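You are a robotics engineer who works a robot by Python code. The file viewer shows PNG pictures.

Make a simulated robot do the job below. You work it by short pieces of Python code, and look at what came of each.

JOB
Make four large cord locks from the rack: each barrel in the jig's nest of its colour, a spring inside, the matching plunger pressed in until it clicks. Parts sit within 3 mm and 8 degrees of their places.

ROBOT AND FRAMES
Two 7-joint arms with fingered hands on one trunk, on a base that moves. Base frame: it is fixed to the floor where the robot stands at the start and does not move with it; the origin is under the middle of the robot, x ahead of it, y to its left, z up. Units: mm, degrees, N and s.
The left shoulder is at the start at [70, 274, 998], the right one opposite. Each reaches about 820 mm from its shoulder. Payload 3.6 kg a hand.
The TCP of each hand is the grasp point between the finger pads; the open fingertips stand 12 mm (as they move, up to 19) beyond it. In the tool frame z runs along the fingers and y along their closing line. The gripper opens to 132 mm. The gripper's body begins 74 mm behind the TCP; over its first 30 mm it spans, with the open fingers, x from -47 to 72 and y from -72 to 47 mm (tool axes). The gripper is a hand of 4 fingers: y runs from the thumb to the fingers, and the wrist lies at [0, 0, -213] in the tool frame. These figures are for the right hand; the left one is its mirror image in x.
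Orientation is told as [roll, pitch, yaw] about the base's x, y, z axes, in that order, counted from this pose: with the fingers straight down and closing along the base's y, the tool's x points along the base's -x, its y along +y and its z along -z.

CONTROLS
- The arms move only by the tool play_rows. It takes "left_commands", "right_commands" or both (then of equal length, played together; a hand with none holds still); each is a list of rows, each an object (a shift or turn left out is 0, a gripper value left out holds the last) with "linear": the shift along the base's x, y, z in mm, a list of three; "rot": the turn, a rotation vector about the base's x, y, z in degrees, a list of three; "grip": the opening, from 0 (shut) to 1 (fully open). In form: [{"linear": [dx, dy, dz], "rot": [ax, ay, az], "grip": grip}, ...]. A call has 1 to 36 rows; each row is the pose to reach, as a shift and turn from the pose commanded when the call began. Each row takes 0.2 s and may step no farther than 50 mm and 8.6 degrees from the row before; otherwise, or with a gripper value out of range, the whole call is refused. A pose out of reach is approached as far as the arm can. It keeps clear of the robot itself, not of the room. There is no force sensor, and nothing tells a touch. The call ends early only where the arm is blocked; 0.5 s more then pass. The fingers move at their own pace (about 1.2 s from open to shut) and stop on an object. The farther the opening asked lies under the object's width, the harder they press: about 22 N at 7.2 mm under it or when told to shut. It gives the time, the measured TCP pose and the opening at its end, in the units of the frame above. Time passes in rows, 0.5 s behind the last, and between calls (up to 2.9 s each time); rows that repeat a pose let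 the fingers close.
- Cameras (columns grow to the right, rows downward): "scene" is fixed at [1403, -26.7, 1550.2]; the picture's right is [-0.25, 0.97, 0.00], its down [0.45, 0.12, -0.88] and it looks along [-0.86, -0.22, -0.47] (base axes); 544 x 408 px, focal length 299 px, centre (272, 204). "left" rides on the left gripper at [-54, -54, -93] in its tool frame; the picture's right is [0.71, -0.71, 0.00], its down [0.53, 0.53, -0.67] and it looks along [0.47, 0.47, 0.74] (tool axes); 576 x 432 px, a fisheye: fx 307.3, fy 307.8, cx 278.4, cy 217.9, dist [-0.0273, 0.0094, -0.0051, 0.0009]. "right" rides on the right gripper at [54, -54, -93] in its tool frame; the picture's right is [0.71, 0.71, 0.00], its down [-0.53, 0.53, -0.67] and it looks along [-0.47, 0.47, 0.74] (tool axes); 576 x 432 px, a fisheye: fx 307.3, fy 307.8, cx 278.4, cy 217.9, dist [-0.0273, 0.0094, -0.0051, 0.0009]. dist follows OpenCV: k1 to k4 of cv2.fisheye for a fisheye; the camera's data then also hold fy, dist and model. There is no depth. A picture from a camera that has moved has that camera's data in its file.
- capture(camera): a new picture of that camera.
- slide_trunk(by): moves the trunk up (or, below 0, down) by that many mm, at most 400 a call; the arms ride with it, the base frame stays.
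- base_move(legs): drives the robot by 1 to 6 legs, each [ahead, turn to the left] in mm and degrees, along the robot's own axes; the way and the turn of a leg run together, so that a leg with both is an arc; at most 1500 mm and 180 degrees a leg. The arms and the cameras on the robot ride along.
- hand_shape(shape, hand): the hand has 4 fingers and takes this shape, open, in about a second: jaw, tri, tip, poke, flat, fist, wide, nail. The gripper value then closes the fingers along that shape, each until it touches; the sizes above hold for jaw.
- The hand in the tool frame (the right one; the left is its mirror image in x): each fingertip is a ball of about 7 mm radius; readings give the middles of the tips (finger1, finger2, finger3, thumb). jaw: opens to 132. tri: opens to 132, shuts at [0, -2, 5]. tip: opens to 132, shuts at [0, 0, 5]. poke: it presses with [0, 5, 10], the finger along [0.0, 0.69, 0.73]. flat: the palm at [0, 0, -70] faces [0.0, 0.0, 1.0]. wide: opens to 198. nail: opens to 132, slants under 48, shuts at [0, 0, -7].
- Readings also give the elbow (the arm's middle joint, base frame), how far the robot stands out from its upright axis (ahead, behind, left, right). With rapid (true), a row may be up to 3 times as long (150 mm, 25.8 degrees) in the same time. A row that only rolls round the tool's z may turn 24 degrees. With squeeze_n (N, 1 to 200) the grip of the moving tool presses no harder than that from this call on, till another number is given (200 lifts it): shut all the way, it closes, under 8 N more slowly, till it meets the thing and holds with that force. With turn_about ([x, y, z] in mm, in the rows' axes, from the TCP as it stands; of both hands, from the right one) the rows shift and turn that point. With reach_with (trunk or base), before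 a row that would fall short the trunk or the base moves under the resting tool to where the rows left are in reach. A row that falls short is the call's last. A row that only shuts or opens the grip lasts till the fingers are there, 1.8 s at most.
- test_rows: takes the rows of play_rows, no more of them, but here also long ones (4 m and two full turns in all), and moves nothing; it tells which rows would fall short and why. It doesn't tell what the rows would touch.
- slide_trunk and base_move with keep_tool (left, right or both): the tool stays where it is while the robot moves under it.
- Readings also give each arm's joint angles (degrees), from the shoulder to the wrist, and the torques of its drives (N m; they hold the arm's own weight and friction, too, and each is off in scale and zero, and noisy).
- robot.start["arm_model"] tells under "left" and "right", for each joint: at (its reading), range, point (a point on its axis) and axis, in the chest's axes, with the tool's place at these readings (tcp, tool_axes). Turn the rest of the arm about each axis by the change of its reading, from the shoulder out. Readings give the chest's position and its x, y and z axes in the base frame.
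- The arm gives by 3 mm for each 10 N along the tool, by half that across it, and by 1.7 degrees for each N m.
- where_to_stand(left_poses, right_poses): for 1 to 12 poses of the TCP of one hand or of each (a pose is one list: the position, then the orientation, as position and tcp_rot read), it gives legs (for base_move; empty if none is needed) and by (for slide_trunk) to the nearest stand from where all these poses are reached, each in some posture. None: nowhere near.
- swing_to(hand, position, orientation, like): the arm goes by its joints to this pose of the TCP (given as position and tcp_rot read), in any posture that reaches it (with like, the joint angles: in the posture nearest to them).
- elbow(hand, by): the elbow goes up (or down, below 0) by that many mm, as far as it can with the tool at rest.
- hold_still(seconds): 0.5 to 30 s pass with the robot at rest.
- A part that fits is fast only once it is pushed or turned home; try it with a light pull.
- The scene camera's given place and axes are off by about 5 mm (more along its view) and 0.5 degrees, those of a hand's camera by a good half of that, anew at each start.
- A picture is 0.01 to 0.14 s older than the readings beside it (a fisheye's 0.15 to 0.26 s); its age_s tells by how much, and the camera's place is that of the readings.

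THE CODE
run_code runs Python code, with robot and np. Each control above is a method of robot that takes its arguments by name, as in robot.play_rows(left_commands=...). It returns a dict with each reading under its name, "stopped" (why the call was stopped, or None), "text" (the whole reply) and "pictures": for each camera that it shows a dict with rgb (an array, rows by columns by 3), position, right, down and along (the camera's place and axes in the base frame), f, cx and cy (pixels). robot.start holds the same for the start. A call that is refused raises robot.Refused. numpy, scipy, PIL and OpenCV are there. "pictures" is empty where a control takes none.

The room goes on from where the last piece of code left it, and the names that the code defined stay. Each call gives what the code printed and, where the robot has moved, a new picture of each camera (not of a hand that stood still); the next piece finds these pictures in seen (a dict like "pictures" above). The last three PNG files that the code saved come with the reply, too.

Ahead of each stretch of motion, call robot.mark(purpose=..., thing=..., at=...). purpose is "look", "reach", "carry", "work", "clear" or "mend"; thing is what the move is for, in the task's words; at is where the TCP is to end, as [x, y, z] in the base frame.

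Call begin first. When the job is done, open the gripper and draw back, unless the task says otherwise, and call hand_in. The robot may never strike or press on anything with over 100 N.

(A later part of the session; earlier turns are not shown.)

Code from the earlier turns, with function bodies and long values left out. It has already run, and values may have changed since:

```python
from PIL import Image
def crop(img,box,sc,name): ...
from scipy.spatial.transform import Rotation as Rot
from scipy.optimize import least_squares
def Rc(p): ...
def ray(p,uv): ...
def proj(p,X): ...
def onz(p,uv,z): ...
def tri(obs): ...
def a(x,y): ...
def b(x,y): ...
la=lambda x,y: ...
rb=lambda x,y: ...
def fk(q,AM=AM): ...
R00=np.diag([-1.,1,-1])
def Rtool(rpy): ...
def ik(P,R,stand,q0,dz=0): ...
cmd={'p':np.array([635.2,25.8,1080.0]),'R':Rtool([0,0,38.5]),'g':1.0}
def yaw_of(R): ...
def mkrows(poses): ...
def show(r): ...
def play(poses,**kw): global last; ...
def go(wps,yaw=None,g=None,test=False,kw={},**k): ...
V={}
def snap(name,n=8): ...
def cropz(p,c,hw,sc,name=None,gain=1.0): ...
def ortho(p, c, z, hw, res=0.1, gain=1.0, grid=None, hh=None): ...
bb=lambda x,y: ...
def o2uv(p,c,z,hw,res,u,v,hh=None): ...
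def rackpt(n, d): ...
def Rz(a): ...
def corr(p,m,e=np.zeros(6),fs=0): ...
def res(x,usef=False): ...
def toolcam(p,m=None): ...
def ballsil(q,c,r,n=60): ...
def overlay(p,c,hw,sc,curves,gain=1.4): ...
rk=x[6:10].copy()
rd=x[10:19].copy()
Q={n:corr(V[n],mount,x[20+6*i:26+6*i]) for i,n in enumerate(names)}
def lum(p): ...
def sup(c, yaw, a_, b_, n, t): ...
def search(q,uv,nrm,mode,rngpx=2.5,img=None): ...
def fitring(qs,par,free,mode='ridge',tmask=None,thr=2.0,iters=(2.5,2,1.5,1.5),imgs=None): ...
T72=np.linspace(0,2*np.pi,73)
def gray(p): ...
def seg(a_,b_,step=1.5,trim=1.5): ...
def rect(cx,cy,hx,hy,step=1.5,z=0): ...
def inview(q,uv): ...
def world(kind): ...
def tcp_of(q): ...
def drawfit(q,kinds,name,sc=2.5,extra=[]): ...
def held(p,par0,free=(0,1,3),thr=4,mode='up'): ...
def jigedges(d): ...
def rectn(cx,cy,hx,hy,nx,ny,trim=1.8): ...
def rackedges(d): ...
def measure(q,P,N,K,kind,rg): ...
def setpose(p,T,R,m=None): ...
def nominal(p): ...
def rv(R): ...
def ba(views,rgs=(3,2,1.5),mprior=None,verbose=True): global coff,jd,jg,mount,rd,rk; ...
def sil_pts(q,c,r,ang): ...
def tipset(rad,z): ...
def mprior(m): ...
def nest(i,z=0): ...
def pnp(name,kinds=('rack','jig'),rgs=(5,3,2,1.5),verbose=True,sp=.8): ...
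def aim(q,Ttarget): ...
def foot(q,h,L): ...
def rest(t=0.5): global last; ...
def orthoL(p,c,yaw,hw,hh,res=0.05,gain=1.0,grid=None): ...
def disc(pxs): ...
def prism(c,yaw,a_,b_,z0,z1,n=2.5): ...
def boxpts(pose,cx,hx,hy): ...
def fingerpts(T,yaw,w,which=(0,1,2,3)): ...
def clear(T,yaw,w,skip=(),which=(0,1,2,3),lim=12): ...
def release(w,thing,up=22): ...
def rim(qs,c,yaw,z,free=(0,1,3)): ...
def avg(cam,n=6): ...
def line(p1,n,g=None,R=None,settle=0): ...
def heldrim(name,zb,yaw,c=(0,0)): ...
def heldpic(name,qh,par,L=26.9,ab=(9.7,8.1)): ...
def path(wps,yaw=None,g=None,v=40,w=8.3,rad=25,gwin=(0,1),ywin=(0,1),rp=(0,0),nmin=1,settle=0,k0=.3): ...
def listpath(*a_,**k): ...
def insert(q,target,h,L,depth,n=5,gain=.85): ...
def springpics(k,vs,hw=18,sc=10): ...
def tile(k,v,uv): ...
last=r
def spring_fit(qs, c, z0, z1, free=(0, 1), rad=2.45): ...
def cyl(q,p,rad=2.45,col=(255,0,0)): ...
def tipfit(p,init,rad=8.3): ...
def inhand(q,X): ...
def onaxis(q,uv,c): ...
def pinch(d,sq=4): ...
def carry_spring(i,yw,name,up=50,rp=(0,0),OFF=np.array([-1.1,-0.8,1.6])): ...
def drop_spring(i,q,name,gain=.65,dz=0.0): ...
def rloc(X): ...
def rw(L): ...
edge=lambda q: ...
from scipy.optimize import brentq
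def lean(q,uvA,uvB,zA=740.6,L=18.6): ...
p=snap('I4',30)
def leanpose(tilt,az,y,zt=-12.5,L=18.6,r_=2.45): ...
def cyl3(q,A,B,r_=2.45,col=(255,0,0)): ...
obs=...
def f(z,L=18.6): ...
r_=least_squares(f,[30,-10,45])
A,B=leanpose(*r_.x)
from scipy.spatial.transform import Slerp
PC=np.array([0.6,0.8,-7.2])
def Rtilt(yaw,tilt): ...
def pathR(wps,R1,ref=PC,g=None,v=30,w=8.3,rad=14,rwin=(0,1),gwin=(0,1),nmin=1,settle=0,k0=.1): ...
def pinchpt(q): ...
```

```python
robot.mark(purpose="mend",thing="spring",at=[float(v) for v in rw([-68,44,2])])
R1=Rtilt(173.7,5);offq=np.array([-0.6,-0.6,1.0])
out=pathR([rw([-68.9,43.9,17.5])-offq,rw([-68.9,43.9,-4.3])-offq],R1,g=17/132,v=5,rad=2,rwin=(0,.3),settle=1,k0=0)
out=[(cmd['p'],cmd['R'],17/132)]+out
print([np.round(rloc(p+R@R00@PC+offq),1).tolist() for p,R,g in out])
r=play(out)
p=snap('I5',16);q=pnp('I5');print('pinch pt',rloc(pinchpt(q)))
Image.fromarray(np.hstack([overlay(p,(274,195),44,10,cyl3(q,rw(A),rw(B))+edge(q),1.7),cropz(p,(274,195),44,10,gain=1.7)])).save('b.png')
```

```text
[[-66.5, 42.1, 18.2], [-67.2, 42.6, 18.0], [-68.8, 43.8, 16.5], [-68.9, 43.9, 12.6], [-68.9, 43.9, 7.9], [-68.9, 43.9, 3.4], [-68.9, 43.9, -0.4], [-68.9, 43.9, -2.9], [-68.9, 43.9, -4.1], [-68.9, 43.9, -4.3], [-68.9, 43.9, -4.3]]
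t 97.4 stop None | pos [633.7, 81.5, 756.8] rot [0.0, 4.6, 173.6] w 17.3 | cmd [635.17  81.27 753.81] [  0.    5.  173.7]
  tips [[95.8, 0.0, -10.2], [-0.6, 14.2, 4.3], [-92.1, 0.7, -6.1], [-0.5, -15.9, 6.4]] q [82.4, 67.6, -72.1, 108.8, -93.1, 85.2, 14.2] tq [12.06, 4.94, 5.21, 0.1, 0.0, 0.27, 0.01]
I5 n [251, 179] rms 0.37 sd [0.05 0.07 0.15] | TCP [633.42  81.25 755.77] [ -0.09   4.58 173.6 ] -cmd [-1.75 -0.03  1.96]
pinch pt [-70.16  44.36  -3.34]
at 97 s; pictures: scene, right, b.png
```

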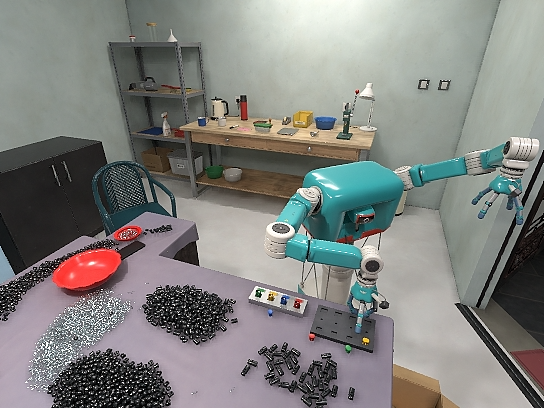

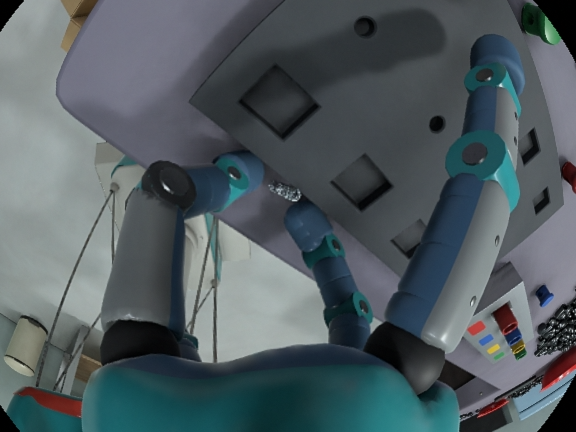

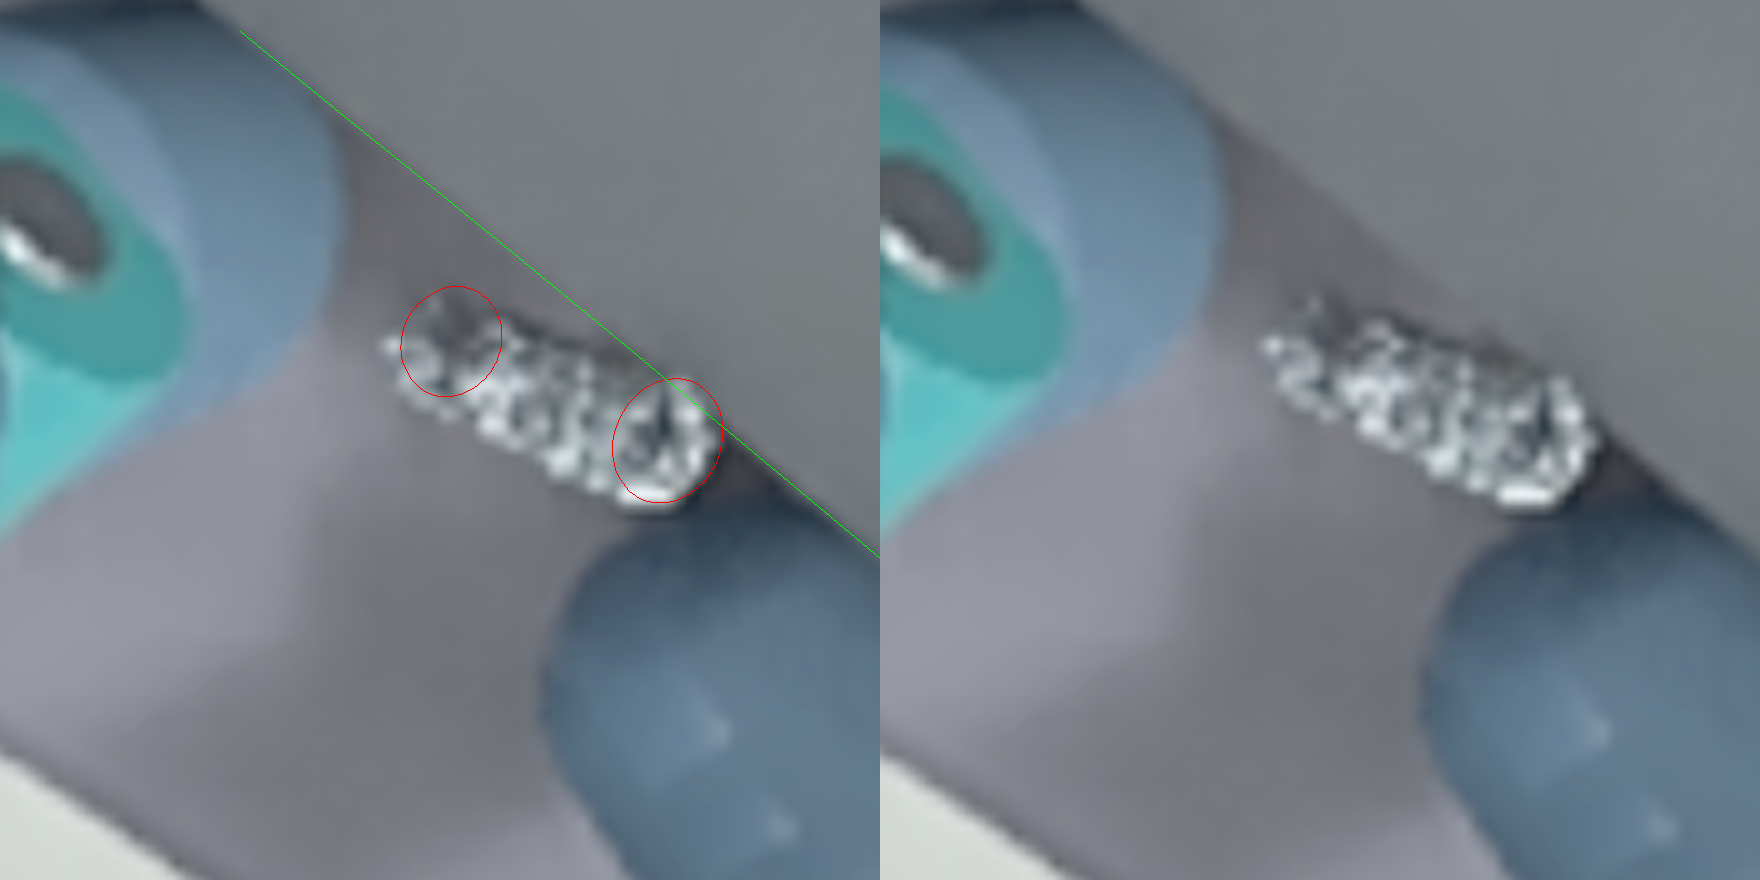

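```python
obs['I5']=((230+440/10-.5,151+350/10-.5),(230+660/10-.5,151+445/10-.5))
def f(z):
    A,B=leanpose(*z[:3],zt=-13.1,L=z[3]);return np.r_[np.concatenate([np.r_[proj(Q[n],rw(A))-a_,proj(Q[n],rw(B))-b_] for n,(a_,b_) in obs.items()]),(z[3]-18.9)/.5]
r_=least_squares(f,[30,-10,45,18.9]);print(r_.x,r_.fun);A,B=leanpose(*r_.x[:3],zt=-13.1,L=r_.x[3]);print(A,B)
def offaxis(P):
    d=(B-A)/np.linalg.norm(B-A);s_=(P-A)@d;return round(float(s_),2),P-A-s_*d
print(offaxis(np.array([-67.6,44.1,-5.4])))
d=Rz(rk[3])@(np.array([-67.8,44.1,-5.2])-rloc(pinchpt(q)))
r=play(line(cmd['p']+d*[.8,.5,.95],3,settle=1))
p=snap('I6',16);q=pnp('I6');print('pinch pt',rloc(pinchpt(q)),offaxis(rloc(pinchpt(q))))
Image.fromarray(np.hstack([cropz(V['I5'],(274,195),44,10,gain=1.7),overlay(p,(274,195),44,10,cyl3(q,rw(A),rw(B))+edge(q),1.7)])).save('b.png')
```

```text
[30.62 -9.84 44.27 18.74] [ 0.05  0.01  0.68 -0.42 -0.59  0.22 -0.01 -0.71  0.68 -0.48  0.6  -0.41 -0.32]
[-69.94  44.27 -11.85] [-60.53  42.64   4.27]
(6.74, array([-1.05,  0.41,  0.65]))
t 98.4 stop None | pos [635.5, 79.3, 755.6] rot [0.0, 4.6, 173.5] w 17.3 | cmd [637.02  81.02 752.04] [  0.    5.  173.7]
  tips [[95.8, 0.0, -10.2], [-0.6, 14.2, 4.3], [-92.1, 0.7, -6.1], [-0.5, -15.9, 6.4]] q [82.2, 67.6, -72.2, 108.3, -93.2, 85.0, 13.7] tq [11.78, 4.69, 5.16, -0.3, -0.15, 0.15, 0.0]
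I6 n [252, 160] rms 0.36 sd [0.05 0.08 0.15] | TCP [634.97  81.18 754.58] [ -0.08   4.56 173.62] -cmd [-2.05  0.16  2.53]
pinch pt [-68.61  44.46  -4.54] (6.95, array([-2.16,  0.79,  1.34]))
at 98 s; pictures: scene, b.png
```

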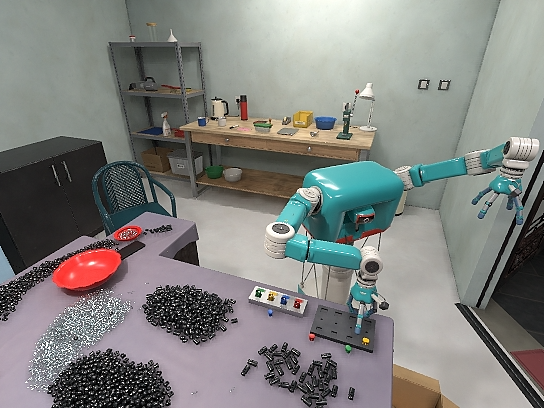

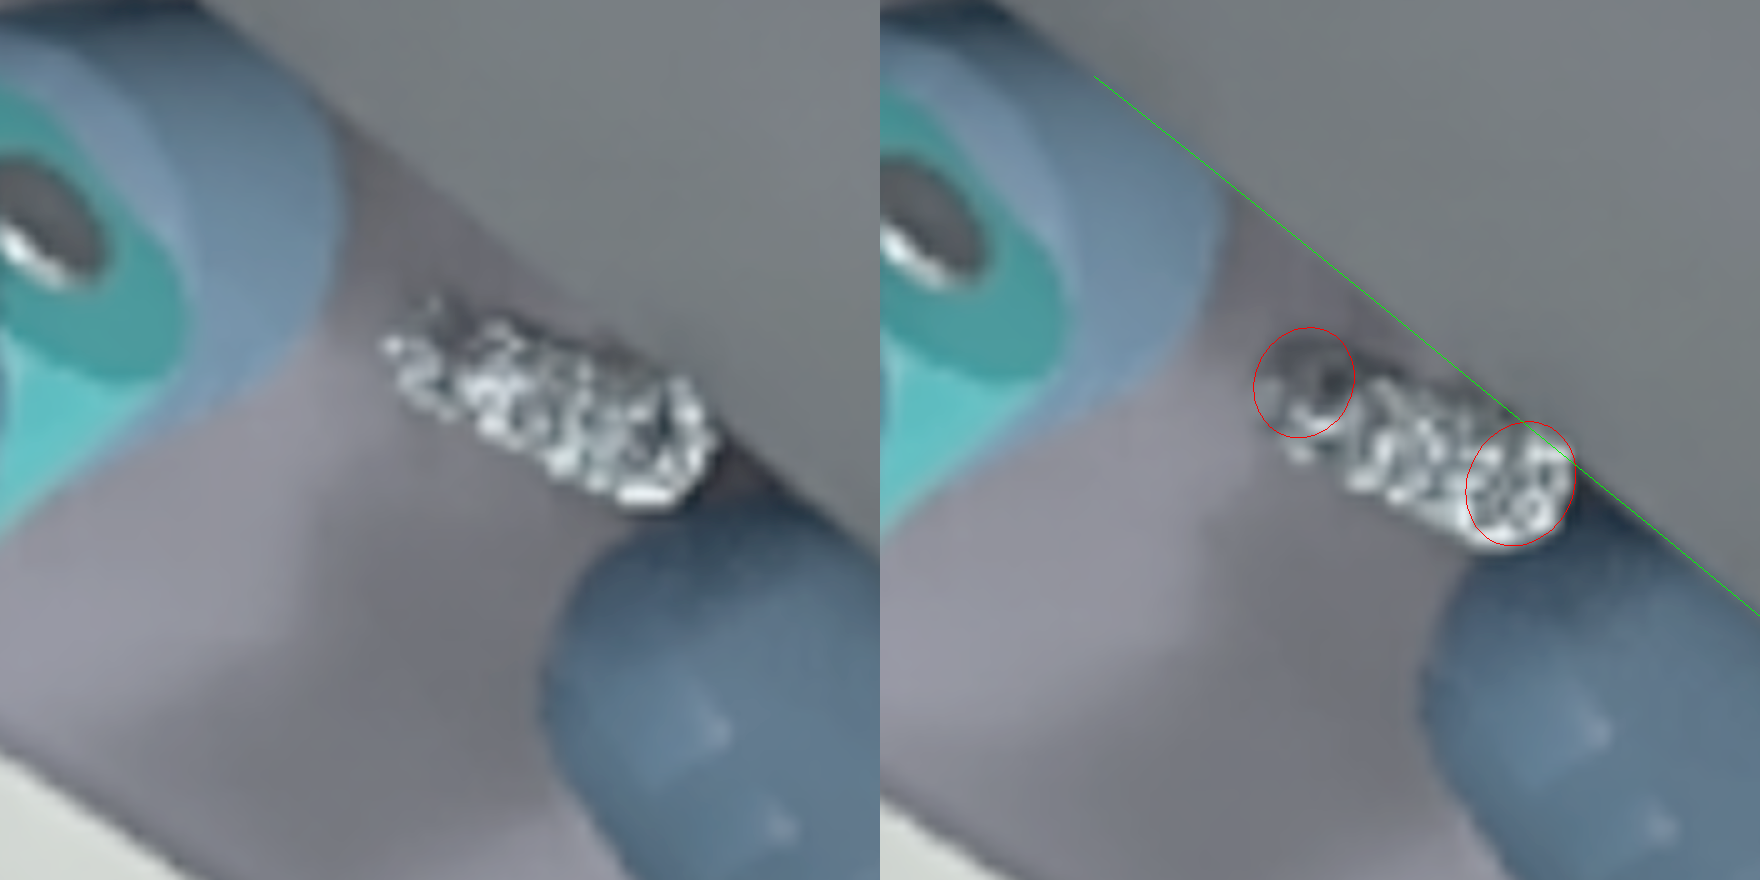

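```python
def nudge(dloc,R1=None,n=3,g=None):
    P=cmd['p']+cmd['R']@R00@PC+Rz(rk[3])@np.array(dloc,float)
    return play(pathR([P],cmd['R'] if R1 is None else R1,nmin=n,settle=1,k0=0,g=g))
r=nudge([0.7,-0.1,-0.7],Rtilt(173.7,10.5),n=4)
p=snap('I7',16);q=pnp('I7');print('pinch pt',rloc(pinchpt(q)),offaxis(rloc(pinchpt(q))))
Image.fromarray(np.hstack([cropz(V['I6'],(274,195),44,10,gain=1.7),overlay(p,(274,195),44,10,cyl3(q,rw(A),rw(B))+edge(q),1.7)])).save('b.png')
```

```text
t 99.9 stop None | pos [634.2, 79.8, 754.2] rot [0.0, 10.5, 173.8] w 17.0 | cmd [637.02  80.92 751.31] [  0.   10.5 173.7]
  tips [[95.8, 0.0, -10.2], [-0.6, 14.2, 4.3], [-92.1, 0.7, -6.1], [0.2, -14.9, 5.0]] q [83.0, 67.0, -73.7, 112.0, -99.2, 86.2, 18.7] tq [11.56, 4.39, 5.08, -0.09, 0.07, 0.24, 0.02]
I7 n [219, 162] rms 0.38 sd [0.04 0.08 0.16] | TCP [635.07  80.63 752.52] [ -0.04  10.35 173.58] -cmd [-1.95 -0.29  1.21]
pinch pt [-67.72  43.91  -6.56] (5.7, array([-0.65,  0.13,  0.39]))
at 100 s; pictures: scene, right, b.png
```

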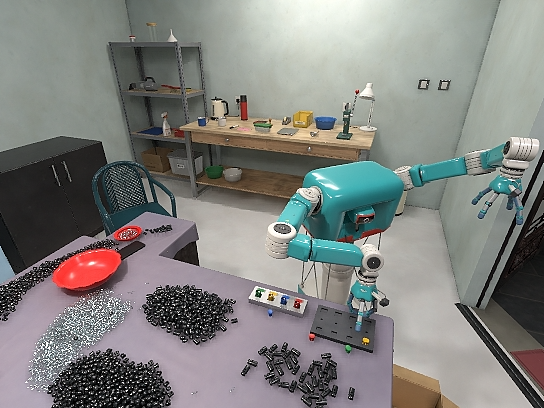

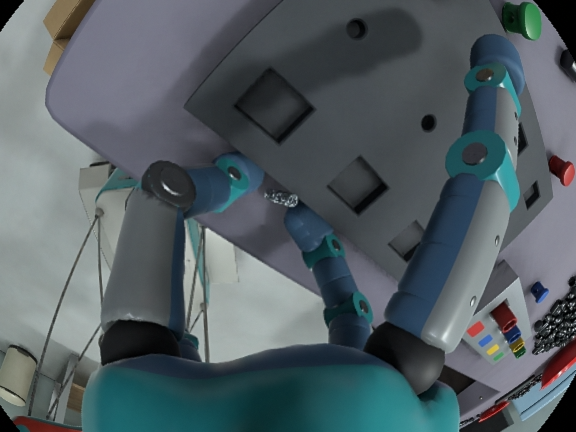

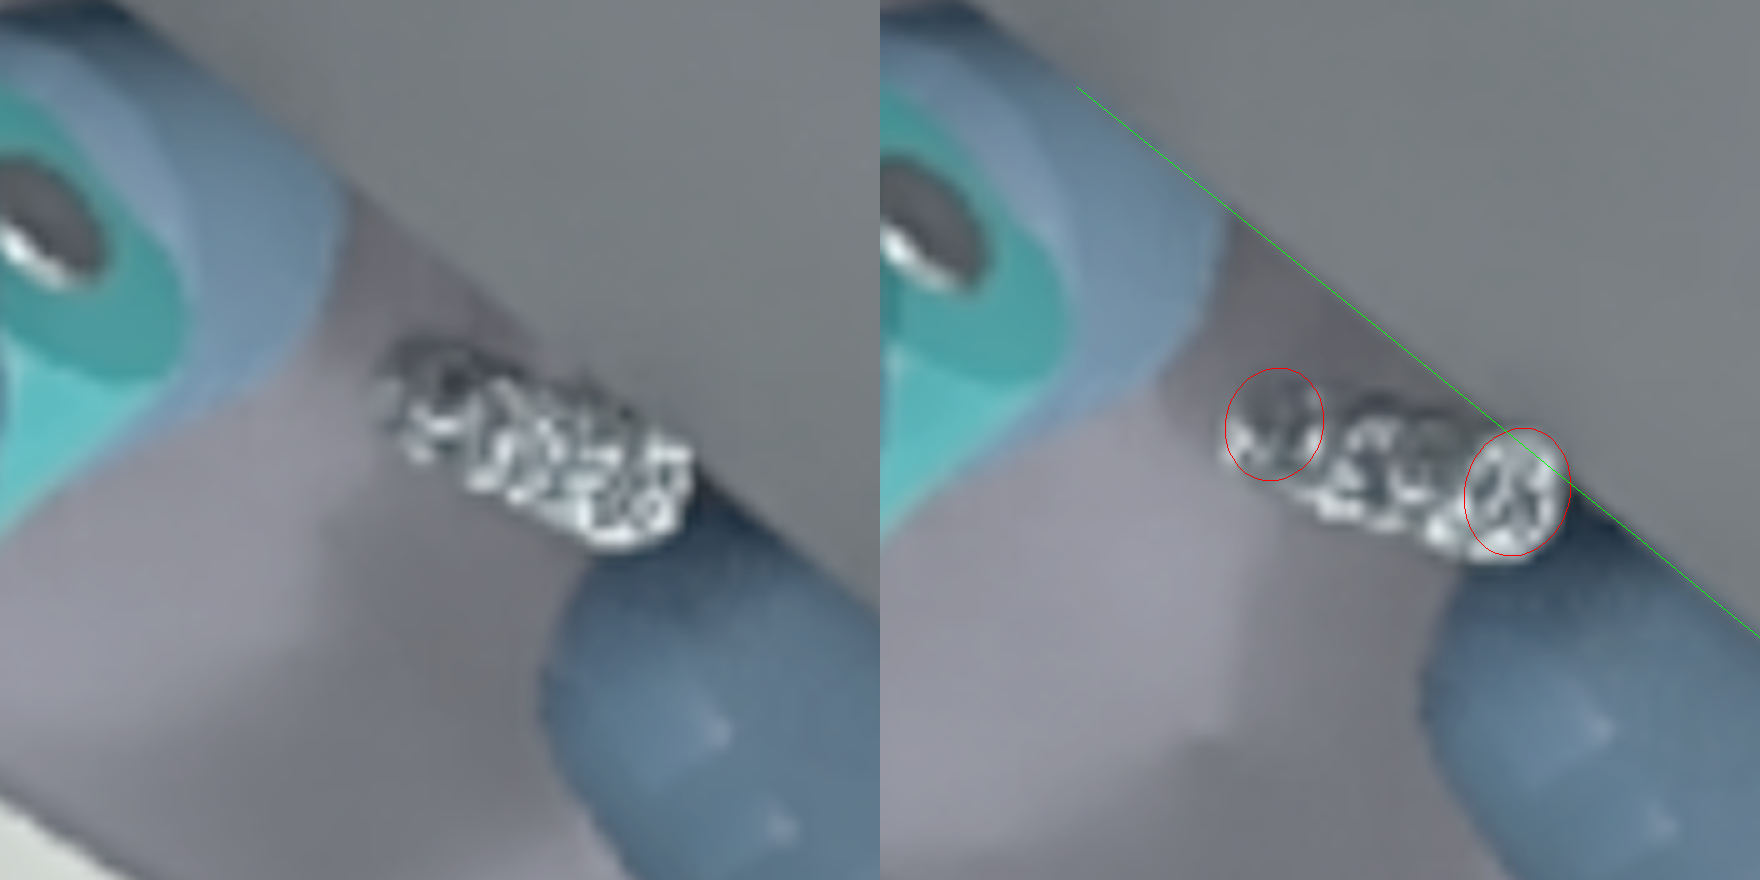

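```python
P_,R_=cmd['p'],cmd['R']
r=play([(P_,R_,9/132),(P_,R_,1.5/132),(P_,R_,1.5/132)],squeeze_n=4)
p=snap('I8',16);q=pnp('I8');print('pinch pt',rloc(pinchpt(q)),offaxis(rloc(pinchpt(q))))
Image.fromarray(np.hstack([cropz(p,(274,195),44,10,gain=1.7),overlay(p,(274,195),44,10,cyl3(q,rw(A),rw(B))+edge(q),1.7)])).save('b.png')
```

```text
t 102.0 stop None | pos [636.1, 78.8, 753.4] rot [0.0, 10.4, 173.8] w 3.0 | cmd [637.02  80.92 751.31] [  0.   10.5 173.7]
  tips [[94.0, 0.2, -7.9], [0.0, 8.6, 5.0], [-90.7, -0.1, -5.0], [0.4, -6.5, 5.6]] q [82.9, 67.0, -73.7, 111.9, -99.1, 86.1, 18.5] tq [10.99, 4.44, 4.72, -0.34, -0.13, 0.23, 0.02]
I8 n [221, 171] rms 0.41 sd [0.05 0.07 0.16] | TCP [635.45  80.17 753.5 ] [ -0.04  10.36 173.59] -cmd [-1.57 -0.75  2.2 ]
pinch pt [-67.29  43.5   -5.57] (6.8, array([-0.77, -0.18,  0.43]))
at 102 s; pictures: scene, right, b.png
```

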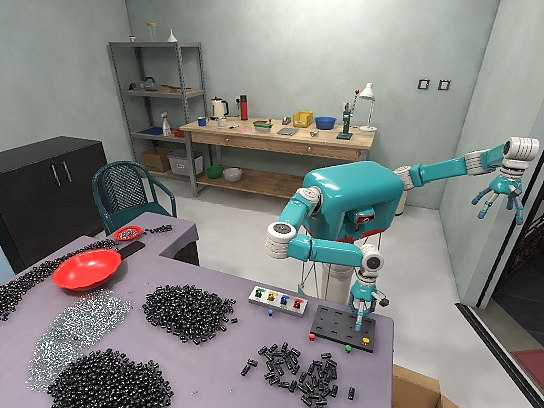

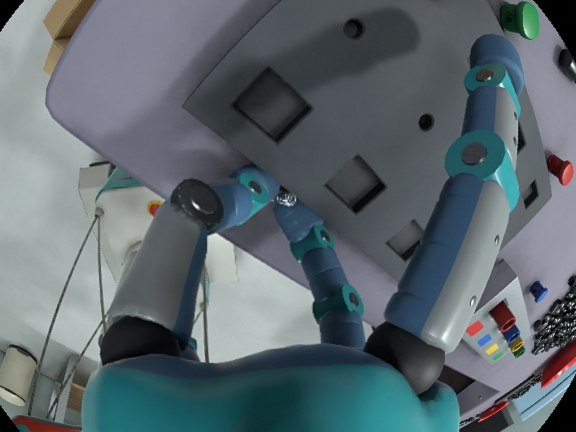

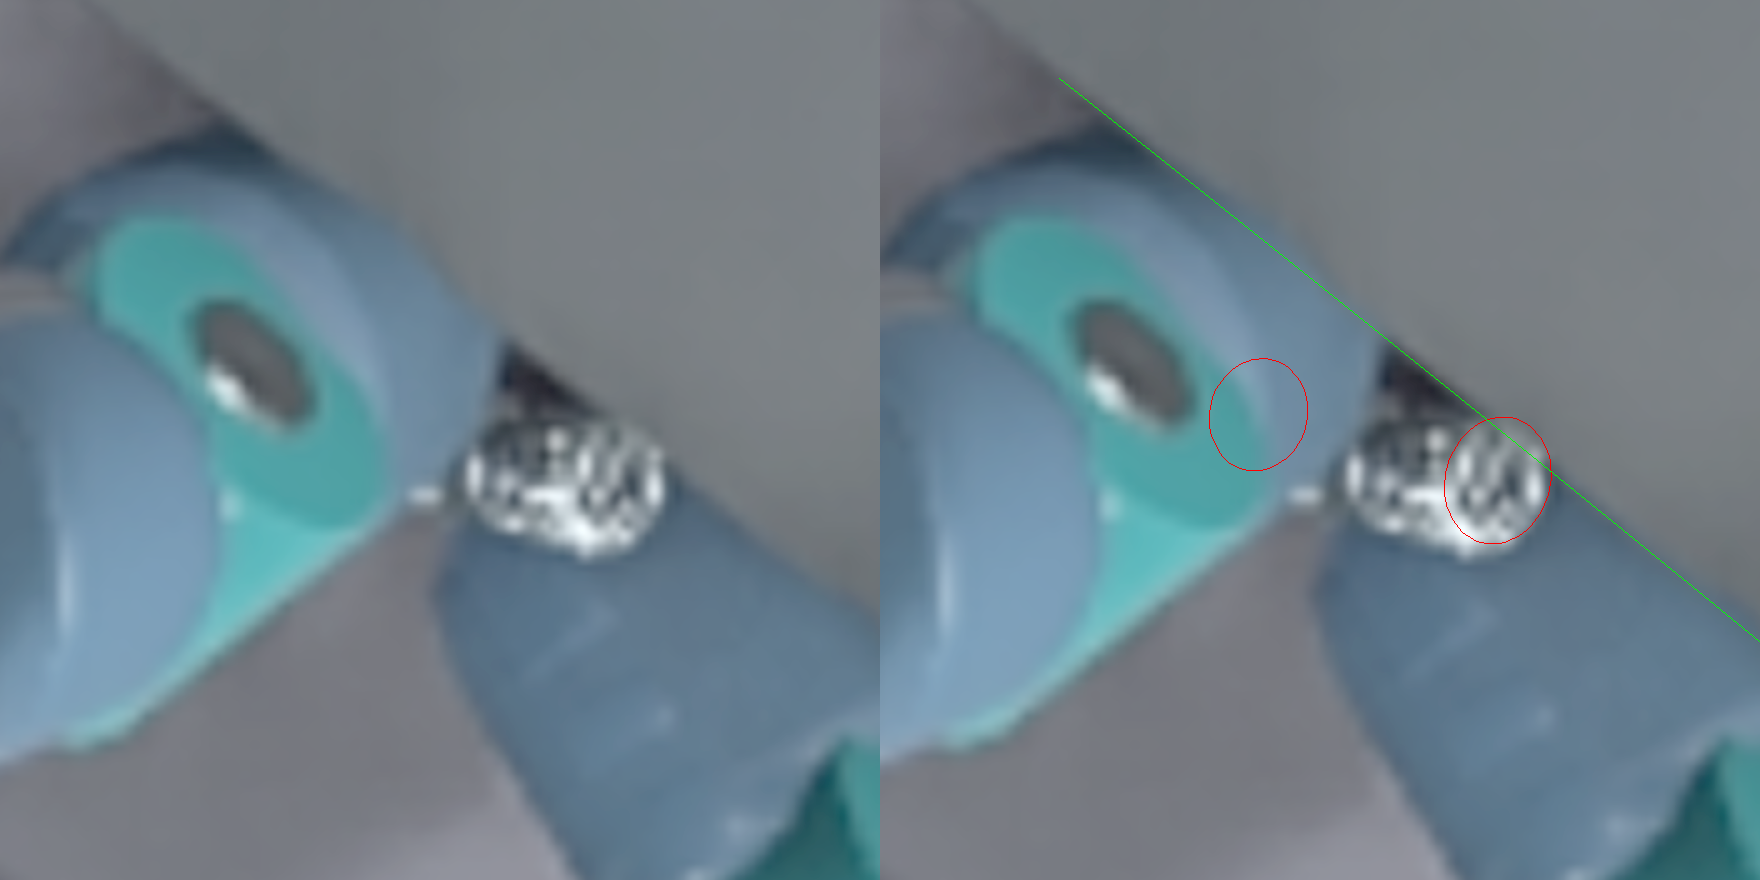

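```python
r=nudge([-0.8,0,4.5],n=3)
p=snap('I9',16);q=pnp('I9');print('pinch pt',rloc(pinchpt(q)))
Image.fromarray(np.hstack([cropz(V['I8'],(274,195),44,10,gain=1.7),cropz(p,(274,195),44,10,gain=1.7)])).save('b.png')
```

```text
t 103.0 stop None | pos [635.0, 79.7, 757.8] rot [0.0, 10.4, 173.8] w 0.0 | cmd [636.23  81.01 755.81] [  0.   10.5 173.7]
  tips [[87.2, 0.4, -1.8], [-0.4, 8.9, 5.6], [-91.0, 0.2, -3.5], [0.4, -5.9, 6.0]] q [83.2, 67.2, -73.5, 112.2, -98.8, 86.5, 18.6] tq [12.32, 5.27, 5.38, -0.17, -0.09, 0.3, -0.07]
I9 n [250, 187] rms 0.4 sd [0.05 0.08 0.17] | TCP [634.53  80.09 754.72] [  0.03  10.25 173.62] -cmd [-1.7  -0.91 -1.08]
pinch pt [-68.22  43.31  -4.35]
at 103 s; pictures: scene, right, b.png
```

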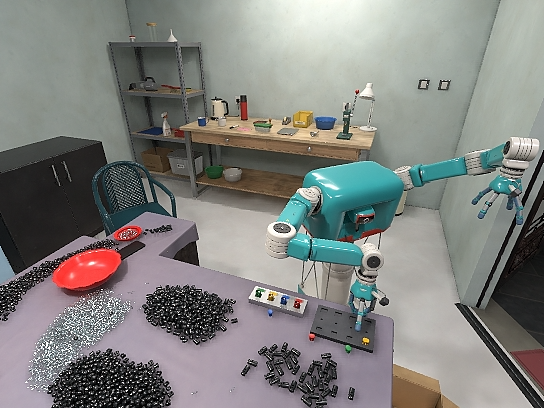

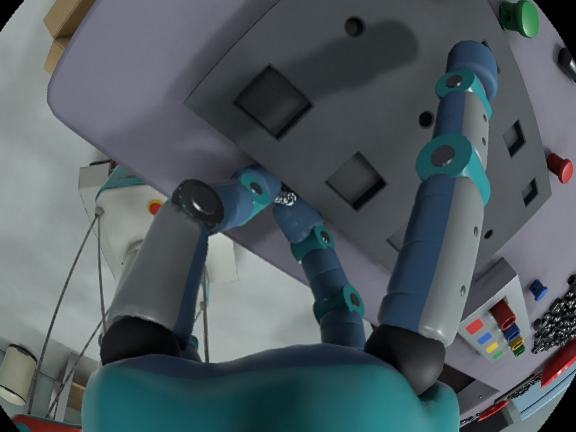

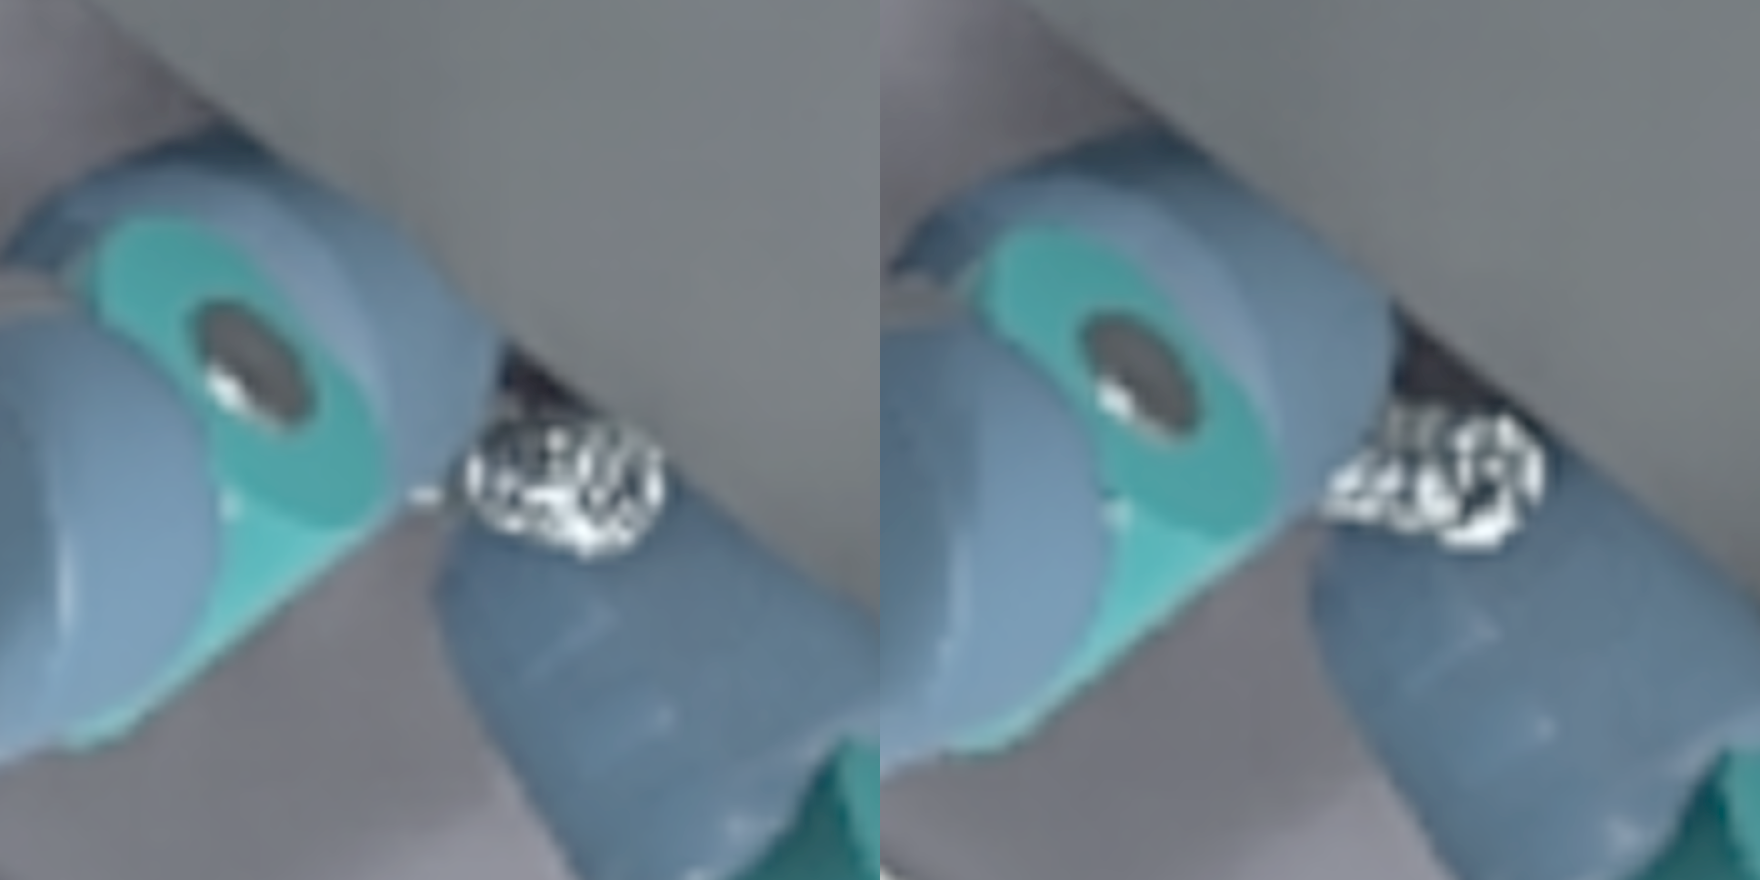

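```python
p=snap('I9b',10);q=pnp('I9b');print('pinch pt',rloc(pinchpt(q)),p['age_s'],nominal(p)[0],nominal(V['I8'])[0])
drawfit(q,['rack','jig'],'a.png')
Image.fromarray(np.hstack([cropz(V['I9'],(274,195),44,10,gain=1.7),cropz(p,(274,195),44,10,gain=1.7)])).save('b.png')
```

```text
I9b n [250, 188] rms 0.39 sd [0.05 0.08 0.16] | TCP [634.53  80.1  754.78] [  0.02  10.24 173.62] -cmd [-1.7  -0.91 -1.02]
pinch pt [-68.22  43.32  -4.3 ] 0.212 [635.78  80.44 755.11] [635.57  81.13 751.16]
at 103 s; pictures: a.png, b.png
```

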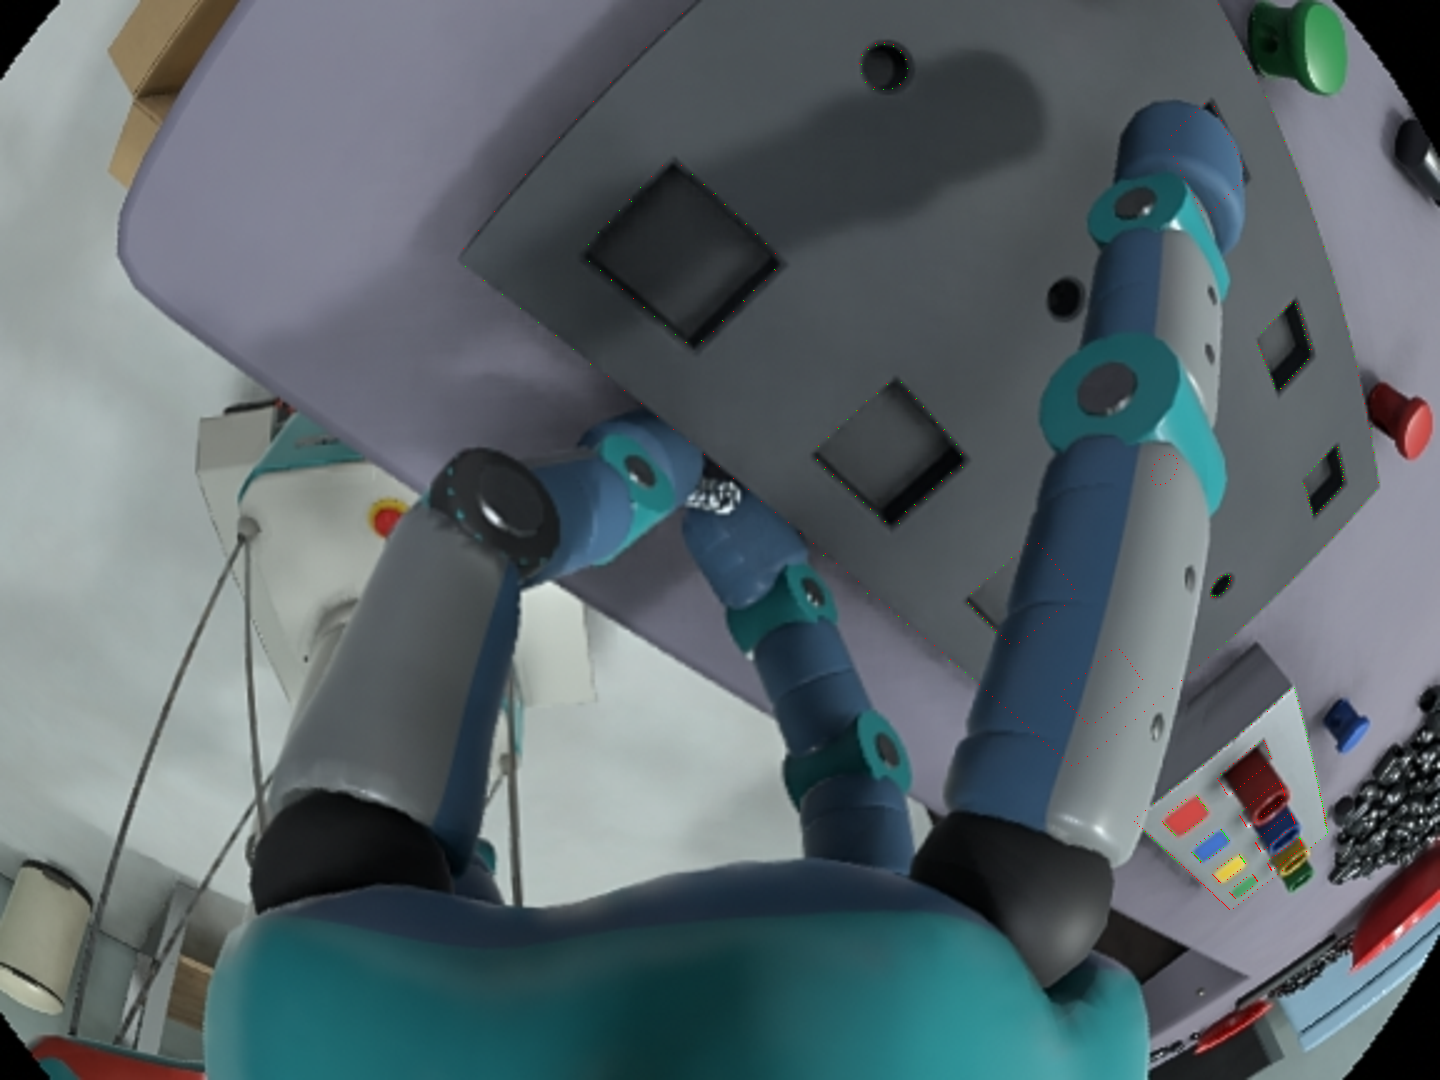

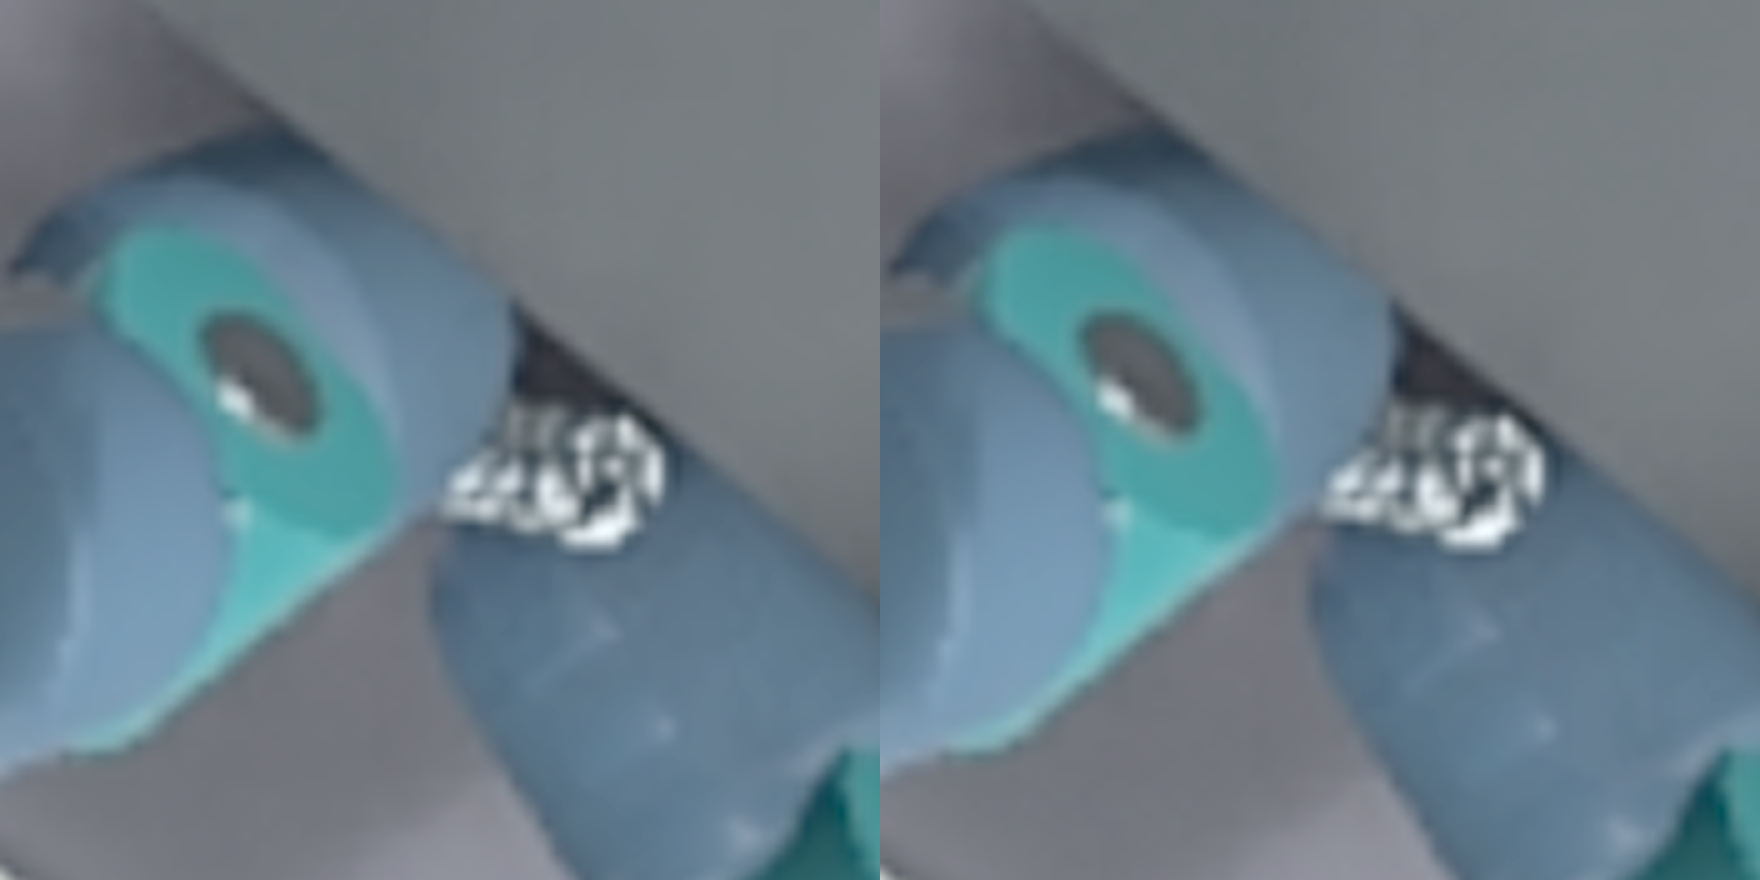

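```python
R1=Rtilt(140,34);offq=np.array([-1.2,-1.0,1.3])
P0=cmd['p']+cmd['R']@R00@PC
out=pathR([P0+[-4,0,62],nest(3,62)-offq,nest(3,36)-offq],R1,v=36,rad=16,rwin=(.15,.7),settle=2,k0=.05)
low=[(p+R@np.array([-85,0,0.]))[2]-7 for p,R,g in out];print(len(out),np.round(low))
print(robot.test_rows(right_commands=mkrows(out))['text'])
robot.mark(purpose="carry",thing="spring",at=[float(v) for v in nest(3,35)])
r=play(out)
p=snap('J1',16);q=pnp('J1');print('pinch pt',pinchpt(q)-nest(3,17.7))
drawfit(q,['rack','jig'],'a.png')
Image.fromarray(np.hstack([cropz(V['I9'],(274,195),44,10,gain=1.7),cropz(p,(274,195),44,10,gain=1.7)])).save('b.png')
```

```text
18 [740. 754. 772. 789. 787. 784. 782. 780. 777. 775. 772. 770. 758. 750. 747. 747. 747. 747.]
every row is in reach
right fingertips at the last pose, as now bent (base frame): [[709.0, -222.0, 853.0], [651.0, -186.0, 798.0], [595.0, -127.0, 755.0], [661.0, -174.0, 798.0]]
t 107.1 stop None | pos [655.1, -176.7, 802.9] rot [0.3, 34.0, 140.1] w 0.0 | cmd [ 656.06 -175.4   801.1 ] [  0.  34. 140.]
  tips [[87.2, 0.4, -1.8], [-0.4, 8.9, 5.6], [-91.0, 0.2, -3.5], [0.4, -5.9, 6.0]] q [78.2, 105.3, -77.2, 139.7, -110.3, 95.9, 43.4] tq [5.92, 5.21, 4.28, -0.3, -0.26, 0.48, -0.04]
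J1 n [77, 232] rms 0.3 sd [0.1 0.1 0.1] | TCP [ 654.51 -176.85  802.09] [  0.15  34.04 139.83] -cmd [-1.55 -1.45  0.99]
pinch pt [-0.37 -0.48 17.99]
at 107 s; pictures: scene, right, a.png, b.png
```

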